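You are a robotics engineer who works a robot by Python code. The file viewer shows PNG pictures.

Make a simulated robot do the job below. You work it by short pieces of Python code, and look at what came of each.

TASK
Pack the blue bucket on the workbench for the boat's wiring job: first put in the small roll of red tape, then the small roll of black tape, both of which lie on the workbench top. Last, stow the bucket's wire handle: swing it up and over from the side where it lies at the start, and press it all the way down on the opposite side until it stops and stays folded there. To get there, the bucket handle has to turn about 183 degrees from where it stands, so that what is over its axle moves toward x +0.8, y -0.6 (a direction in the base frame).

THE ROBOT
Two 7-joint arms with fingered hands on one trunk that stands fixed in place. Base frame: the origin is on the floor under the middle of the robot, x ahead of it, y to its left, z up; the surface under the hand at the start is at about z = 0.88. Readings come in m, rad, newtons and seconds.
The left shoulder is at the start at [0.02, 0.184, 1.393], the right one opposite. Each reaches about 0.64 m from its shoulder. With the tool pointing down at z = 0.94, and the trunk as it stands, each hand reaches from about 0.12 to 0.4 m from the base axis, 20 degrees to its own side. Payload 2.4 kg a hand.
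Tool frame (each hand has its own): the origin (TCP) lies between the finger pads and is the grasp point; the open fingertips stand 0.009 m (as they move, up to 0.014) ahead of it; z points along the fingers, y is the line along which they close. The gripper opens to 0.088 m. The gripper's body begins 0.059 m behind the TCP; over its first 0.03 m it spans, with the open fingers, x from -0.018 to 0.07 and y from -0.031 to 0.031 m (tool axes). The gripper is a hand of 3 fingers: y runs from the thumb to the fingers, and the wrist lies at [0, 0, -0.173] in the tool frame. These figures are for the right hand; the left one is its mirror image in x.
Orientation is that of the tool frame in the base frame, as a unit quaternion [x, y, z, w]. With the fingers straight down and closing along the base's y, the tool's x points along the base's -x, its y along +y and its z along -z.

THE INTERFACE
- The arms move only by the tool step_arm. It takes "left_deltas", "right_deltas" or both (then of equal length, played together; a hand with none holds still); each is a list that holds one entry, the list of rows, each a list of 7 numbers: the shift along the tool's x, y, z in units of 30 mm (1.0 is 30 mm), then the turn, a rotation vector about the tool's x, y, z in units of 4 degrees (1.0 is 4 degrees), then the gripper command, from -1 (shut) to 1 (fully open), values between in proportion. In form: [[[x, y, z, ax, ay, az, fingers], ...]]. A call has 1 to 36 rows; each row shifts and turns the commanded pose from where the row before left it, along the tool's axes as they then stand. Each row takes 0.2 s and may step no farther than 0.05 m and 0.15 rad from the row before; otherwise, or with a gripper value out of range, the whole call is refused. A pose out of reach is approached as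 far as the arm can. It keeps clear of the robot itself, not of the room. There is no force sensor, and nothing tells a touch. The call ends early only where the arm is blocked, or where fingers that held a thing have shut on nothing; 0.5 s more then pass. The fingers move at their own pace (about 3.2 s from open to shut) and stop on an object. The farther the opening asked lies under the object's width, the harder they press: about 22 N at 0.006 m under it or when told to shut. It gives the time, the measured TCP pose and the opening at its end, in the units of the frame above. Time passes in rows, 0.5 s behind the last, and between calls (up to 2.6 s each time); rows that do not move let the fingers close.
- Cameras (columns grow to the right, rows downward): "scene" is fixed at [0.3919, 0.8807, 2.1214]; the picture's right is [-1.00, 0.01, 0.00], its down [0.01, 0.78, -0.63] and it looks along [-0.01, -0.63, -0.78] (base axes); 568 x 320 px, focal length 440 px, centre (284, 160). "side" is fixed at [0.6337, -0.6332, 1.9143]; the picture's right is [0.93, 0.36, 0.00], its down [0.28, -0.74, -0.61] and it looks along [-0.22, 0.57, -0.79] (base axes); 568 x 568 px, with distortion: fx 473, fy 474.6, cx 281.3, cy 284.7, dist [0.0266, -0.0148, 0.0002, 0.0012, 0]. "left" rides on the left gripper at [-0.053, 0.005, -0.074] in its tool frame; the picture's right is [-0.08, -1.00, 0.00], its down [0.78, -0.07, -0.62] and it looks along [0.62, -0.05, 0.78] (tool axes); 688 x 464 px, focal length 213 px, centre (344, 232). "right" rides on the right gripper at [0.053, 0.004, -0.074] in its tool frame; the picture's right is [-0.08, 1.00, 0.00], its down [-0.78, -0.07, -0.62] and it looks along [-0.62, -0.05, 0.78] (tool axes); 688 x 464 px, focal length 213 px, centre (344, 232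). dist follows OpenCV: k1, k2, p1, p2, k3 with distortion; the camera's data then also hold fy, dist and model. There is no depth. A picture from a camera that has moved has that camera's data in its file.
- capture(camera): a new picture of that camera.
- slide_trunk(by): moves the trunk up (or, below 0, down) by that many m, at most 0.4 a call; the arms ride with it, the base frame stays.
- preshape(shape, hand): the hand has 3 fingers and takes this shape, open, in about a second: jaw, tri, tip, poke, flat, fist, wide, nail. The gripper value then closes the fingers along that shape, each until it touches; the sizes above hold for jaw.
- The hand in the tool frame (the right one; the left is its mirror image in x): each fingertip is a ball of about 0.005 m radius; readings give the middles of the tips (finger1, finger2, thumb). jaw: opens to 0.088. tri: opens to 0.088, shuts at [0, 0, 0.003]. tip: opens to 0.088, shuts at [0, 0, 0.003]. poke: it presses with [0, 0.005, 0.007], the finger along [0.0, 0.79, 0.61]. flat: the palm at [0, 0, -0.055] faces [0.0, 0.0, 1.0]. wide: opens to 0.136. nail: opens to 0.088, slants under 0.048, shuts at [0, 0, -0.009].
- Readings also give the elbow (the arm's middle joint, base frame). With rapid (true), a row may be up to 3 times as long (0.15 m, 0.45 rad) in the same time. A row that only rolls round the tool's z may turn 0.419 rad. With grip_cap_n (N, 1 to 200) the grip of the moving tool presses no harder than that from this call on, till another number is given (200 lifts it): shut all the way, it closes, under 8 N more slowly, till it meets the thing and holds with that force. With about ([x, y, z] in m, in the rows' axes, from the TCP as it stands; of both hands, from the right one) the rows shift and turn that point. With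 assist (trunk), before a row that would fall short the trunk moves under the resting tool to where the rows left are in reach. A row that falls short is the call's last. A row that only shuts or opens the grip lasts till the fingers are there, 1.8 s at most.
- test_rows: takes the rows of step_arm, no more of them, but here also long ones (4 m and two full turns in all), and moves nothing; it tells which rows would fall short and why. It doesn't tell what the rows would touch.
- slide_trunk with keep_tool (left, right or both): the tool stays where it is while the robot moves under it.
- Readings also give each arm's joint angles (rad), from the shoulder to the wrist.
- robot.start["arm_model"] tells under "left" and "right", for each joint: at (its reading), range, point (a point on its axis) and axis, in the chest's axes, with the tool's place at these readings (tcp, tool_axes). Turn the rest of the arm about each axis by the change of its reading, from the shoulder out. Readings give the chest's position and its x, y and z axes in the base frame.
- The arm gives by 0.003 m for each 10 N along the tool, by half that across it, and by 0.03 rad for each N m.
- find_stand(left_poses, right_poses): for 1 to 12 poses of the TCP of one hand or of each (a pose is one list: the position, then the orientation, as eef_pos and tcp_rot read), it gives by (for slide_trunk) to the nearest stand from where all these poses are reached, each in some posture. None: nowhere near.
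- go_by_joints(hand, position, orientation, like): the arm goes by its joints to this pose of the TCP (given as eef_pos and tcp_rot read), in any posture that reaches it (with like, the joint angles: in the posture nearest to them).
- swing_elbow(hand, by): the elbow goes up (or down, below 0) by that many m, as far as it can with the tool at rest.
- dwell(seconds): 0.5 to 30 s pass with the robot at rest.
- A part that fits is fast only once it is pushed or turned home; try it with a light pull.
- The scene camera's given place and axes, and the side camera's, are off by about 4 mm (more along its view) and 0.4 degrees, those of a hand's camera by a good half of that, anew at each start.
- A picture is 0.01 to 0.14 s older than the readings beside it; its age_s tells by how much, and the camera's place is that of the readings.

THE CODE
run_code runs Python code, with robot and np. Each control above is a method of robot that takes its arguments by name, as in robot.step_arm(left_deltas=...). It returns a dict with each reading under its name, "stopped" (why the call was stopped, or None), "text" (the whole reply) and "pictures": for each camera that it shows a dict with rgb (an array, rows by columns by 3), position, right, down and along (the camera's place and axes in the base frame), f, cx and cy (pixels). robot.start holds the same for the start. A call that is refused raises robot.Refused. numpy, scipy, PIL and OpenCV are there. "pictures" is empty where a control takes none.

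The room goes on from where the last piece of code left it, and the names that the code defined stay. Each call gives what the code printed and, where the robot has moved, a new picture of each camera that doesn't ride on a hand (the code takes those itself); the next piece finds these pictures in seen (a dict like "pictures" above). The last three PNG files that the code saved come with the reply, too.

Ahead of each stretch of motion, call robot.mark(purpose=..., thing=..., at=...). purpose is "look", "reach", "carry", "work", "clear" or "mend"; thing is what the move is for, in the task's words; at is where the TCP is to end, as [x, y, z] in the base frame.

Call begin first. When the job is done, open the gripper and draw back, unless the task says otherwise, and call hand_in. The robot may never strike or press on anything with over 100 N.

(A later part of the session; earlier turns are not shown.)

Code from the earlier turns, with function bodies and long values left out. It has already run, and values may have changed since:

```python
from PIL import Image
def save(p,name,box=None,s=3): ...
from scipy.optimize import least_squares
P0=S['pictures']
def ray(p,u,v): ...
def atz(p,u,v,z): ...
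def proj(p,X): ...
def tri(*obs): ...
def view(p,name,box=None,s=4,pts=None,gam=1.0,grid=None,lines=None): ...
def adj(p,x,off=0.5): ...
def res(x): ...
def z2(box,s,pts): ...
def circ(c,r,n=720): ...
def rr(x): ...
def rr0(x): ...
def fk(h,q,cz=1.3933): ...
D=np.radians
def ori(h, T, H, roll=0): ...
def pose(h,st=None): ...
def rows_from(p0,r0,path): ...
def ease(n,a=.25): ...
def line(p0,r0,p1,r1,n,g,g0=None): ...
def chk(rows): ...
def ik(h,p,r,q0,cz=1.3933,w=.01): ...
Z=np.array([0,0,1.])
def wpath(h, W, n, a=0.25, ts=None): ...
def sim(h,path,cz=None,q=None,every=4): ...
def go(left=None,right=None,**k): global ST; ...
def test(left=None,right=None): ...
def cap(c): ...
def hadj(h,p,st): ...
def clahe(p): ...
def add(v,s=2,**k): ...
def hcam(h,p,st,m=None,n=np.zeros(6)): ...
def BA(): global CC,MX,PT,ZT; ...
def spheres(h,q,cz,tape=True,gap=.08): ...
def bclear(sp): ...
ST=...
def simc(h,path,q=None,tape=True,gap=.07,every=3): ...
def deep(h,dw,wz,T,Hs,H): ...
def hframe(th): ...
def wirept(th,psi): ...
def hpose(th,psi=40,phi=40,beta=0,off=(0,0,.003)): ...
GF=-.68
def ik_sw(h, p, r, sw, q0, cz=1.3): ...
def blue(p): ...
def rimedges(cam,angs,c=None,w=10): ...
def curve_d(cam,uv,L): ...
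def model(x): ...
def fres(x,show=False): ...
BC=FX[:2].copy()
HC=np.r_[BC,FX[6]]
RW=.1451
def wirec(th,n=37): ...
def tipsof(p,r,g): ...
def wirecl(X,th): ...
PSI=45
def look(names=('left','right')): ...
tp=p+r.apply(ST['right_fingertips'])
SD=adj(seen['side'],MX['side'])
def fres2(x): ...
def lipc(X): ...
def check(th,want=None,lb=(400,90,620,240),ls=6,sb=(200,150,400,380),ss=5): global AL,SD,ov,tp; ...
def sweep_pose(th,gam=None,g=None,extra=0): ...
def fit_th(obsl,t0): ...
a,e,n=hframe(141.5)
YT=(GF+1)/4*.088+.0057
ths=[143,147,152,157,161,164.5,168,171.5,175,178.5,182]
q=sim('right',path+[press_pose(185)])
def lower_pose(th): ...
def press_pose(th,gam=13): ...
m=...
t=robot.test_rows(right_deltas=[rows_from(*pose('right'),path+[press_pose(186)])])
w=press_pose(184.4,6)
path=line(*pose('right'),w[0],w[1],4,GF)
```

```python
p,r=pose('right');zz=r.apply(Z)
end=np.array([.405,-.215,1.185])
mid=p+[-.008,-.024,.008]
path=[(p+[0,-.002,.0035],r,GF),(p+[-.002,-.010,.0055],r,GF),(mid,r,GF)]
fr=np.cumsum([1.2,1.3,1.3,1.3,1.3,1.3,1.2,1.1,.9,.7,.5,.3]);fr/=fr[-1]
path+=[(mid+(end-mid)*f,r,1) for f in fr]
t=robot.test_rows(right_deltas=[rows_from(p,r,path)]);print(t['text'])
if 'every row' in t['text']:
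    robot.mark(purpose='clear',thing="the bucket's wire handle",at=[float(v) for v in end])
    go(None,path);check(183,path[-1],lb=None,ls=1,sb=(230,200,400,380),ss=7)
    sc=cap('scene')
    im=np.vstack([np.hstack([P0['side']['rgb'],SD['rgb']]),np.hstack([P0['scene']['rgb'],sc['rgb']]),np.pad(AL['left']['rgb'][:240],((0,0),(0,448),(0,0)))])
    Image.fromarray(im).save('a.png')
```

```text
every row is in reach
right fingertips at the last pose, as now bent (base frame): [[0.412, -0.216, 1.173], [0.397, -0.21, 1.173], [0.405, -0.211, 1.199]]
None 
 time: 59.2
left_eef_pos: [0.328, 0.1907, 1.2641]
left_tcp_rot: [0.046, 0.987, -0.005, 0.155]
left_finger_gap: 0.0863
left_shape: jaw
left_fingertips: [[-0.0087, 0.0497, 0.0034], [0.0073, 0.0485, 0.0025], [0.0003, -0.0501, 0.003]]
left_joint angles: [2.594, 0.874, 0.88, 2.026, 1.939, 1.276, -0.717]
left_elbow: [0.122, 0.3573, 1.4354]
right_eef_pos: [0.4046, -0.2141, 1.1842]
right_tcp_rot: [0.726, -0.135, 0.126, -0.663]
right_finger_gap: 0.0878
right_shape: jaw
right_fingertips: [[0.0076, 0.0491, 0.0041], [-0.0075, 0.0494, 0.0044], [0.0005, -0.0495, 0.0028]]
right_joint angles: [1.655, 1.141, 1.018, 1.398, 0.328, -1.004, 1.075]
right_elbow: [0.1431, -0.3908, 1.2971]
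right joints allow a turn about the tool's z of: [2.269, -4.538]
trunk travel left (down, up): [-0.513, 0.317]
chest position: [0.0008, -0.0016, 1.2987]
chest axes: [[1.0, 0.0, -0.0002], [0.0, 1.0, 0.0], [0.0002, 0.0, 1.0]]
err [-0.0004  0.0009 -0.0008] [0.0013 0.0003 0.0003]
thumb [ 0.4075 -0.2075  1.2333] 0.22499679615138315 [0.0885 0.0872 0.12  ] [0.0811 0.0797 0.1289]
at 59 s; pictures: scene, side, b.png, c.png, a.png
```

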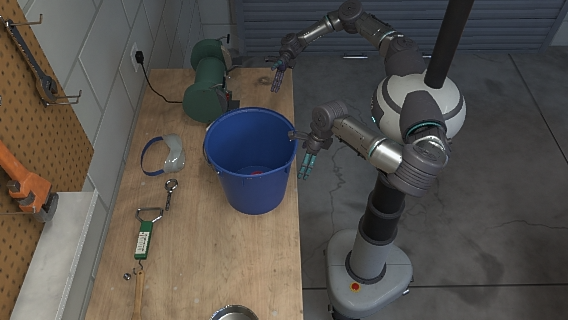

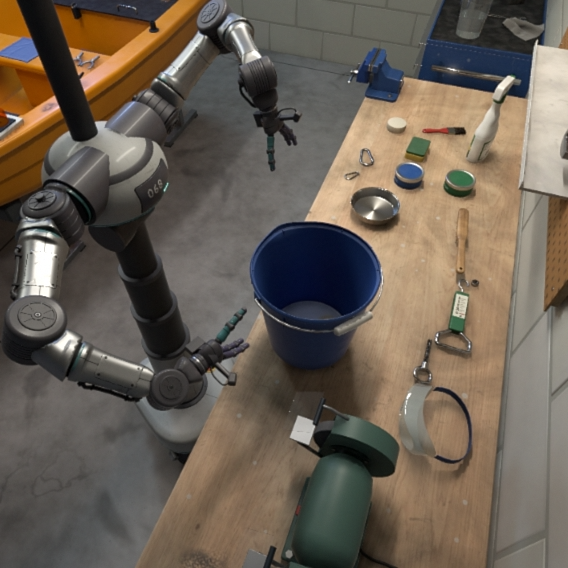

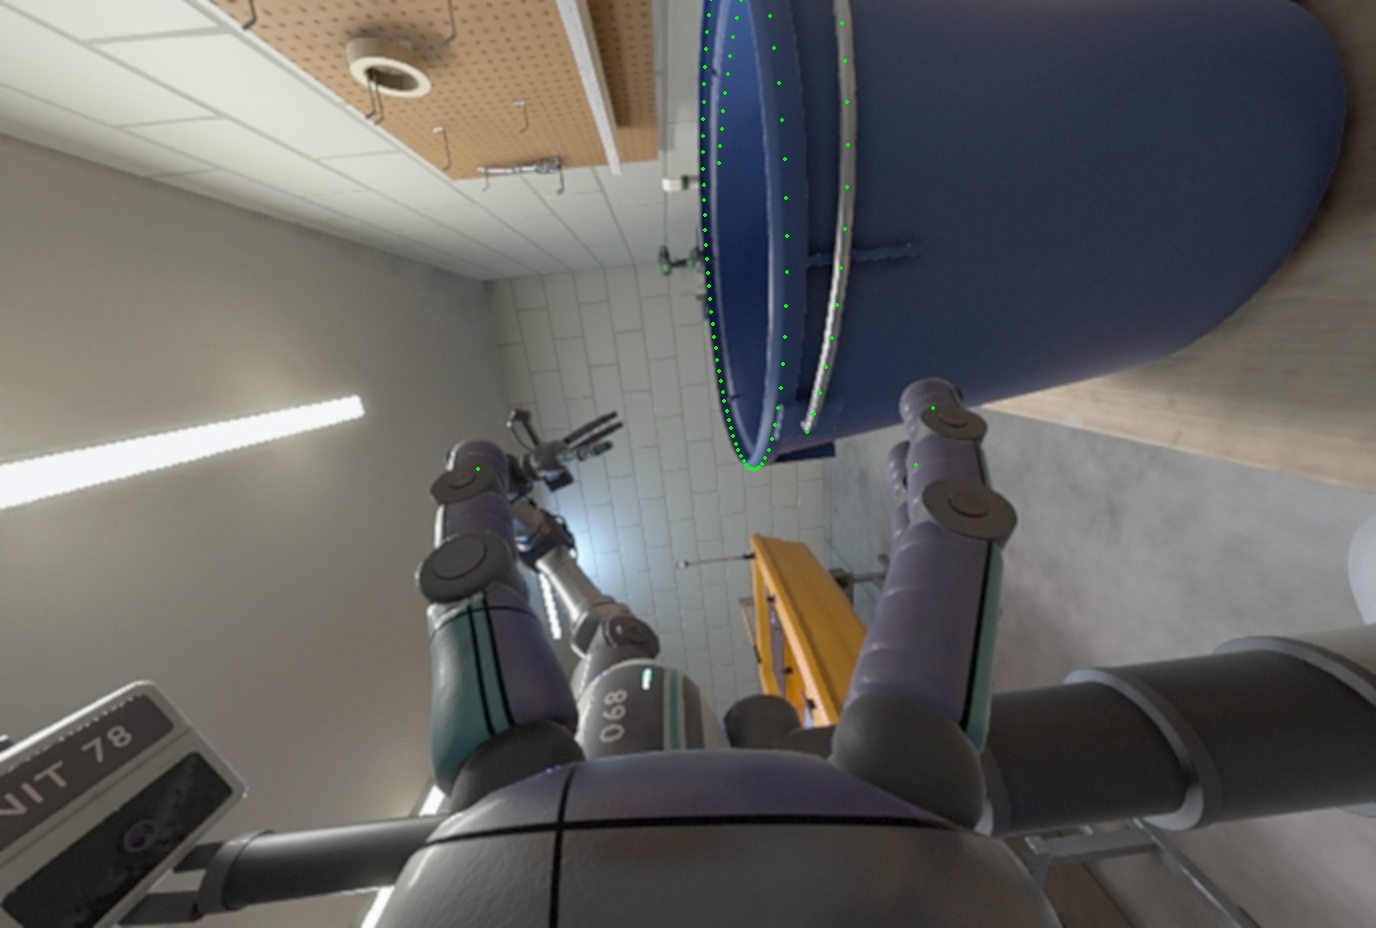

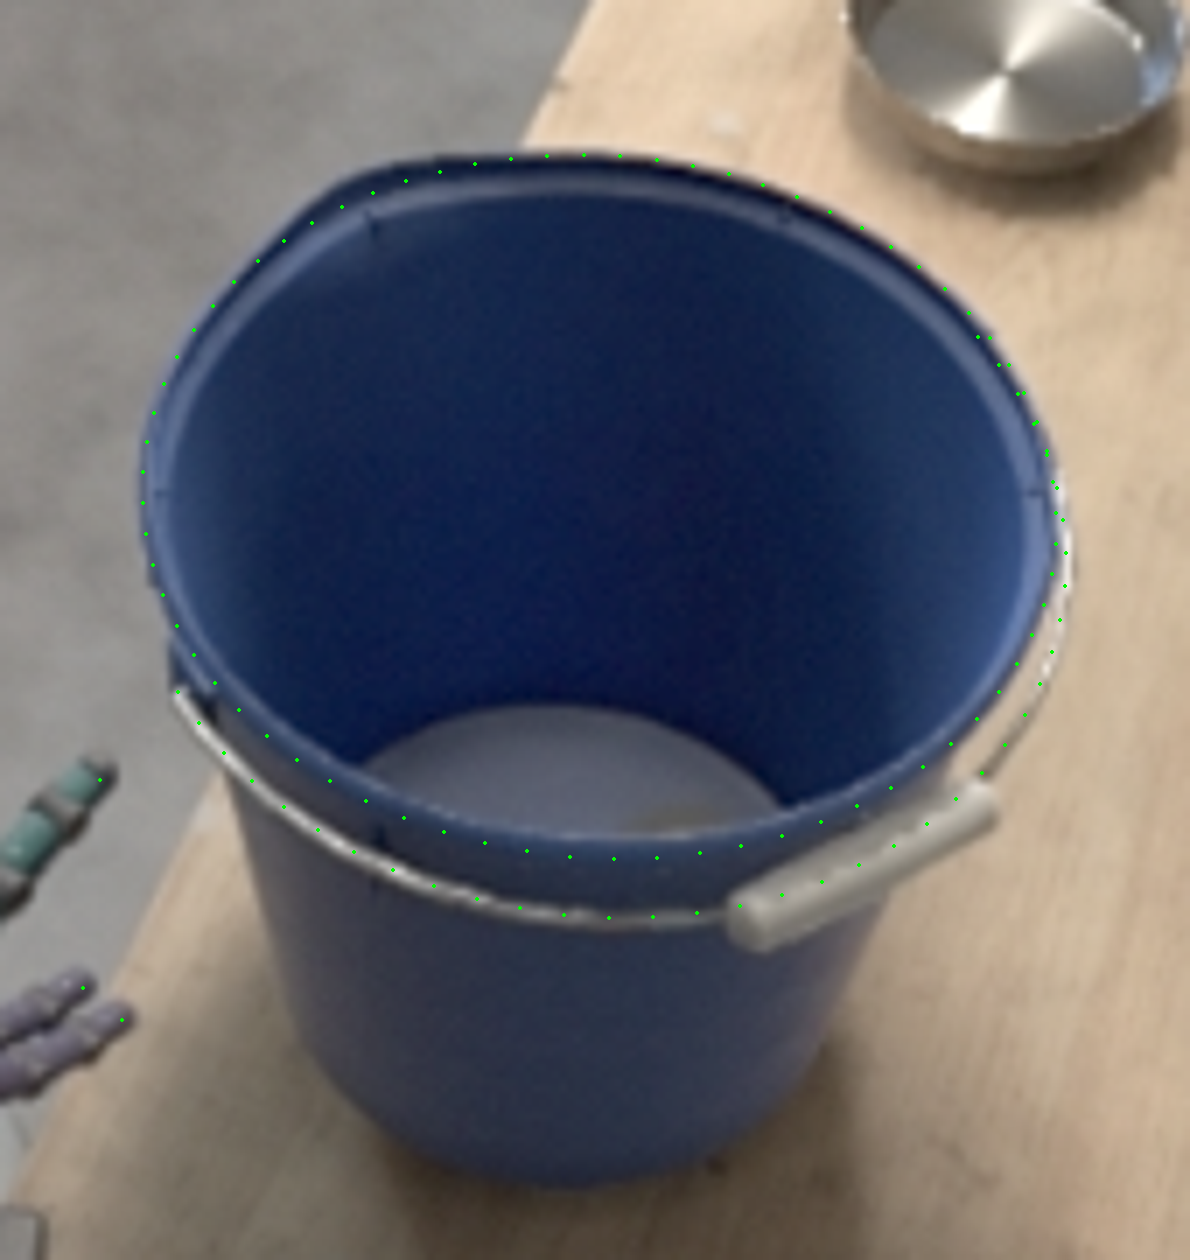

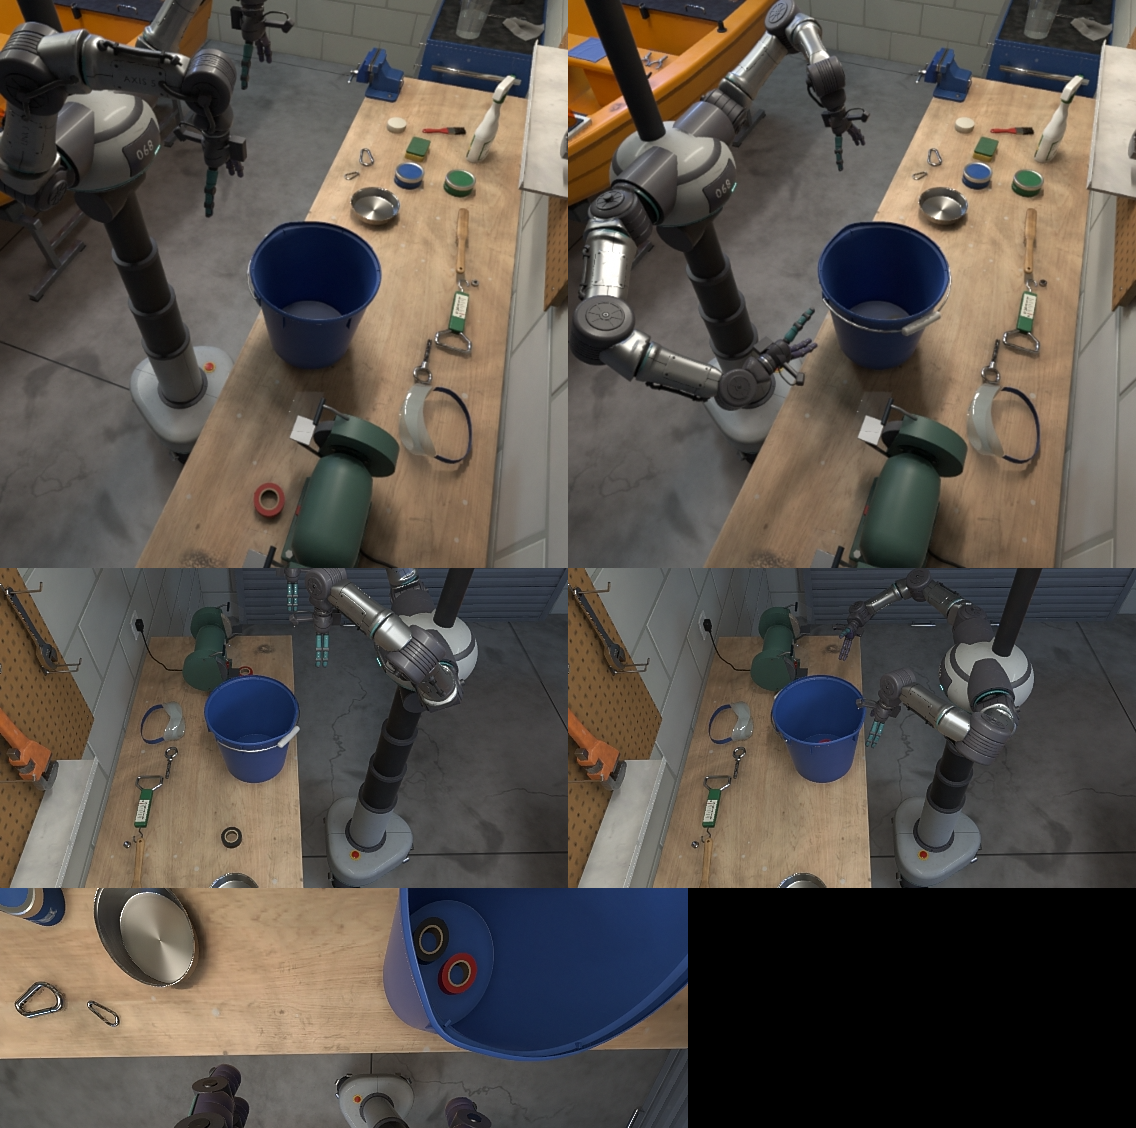

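Request:
hand_in()

```text
Handed in.
```

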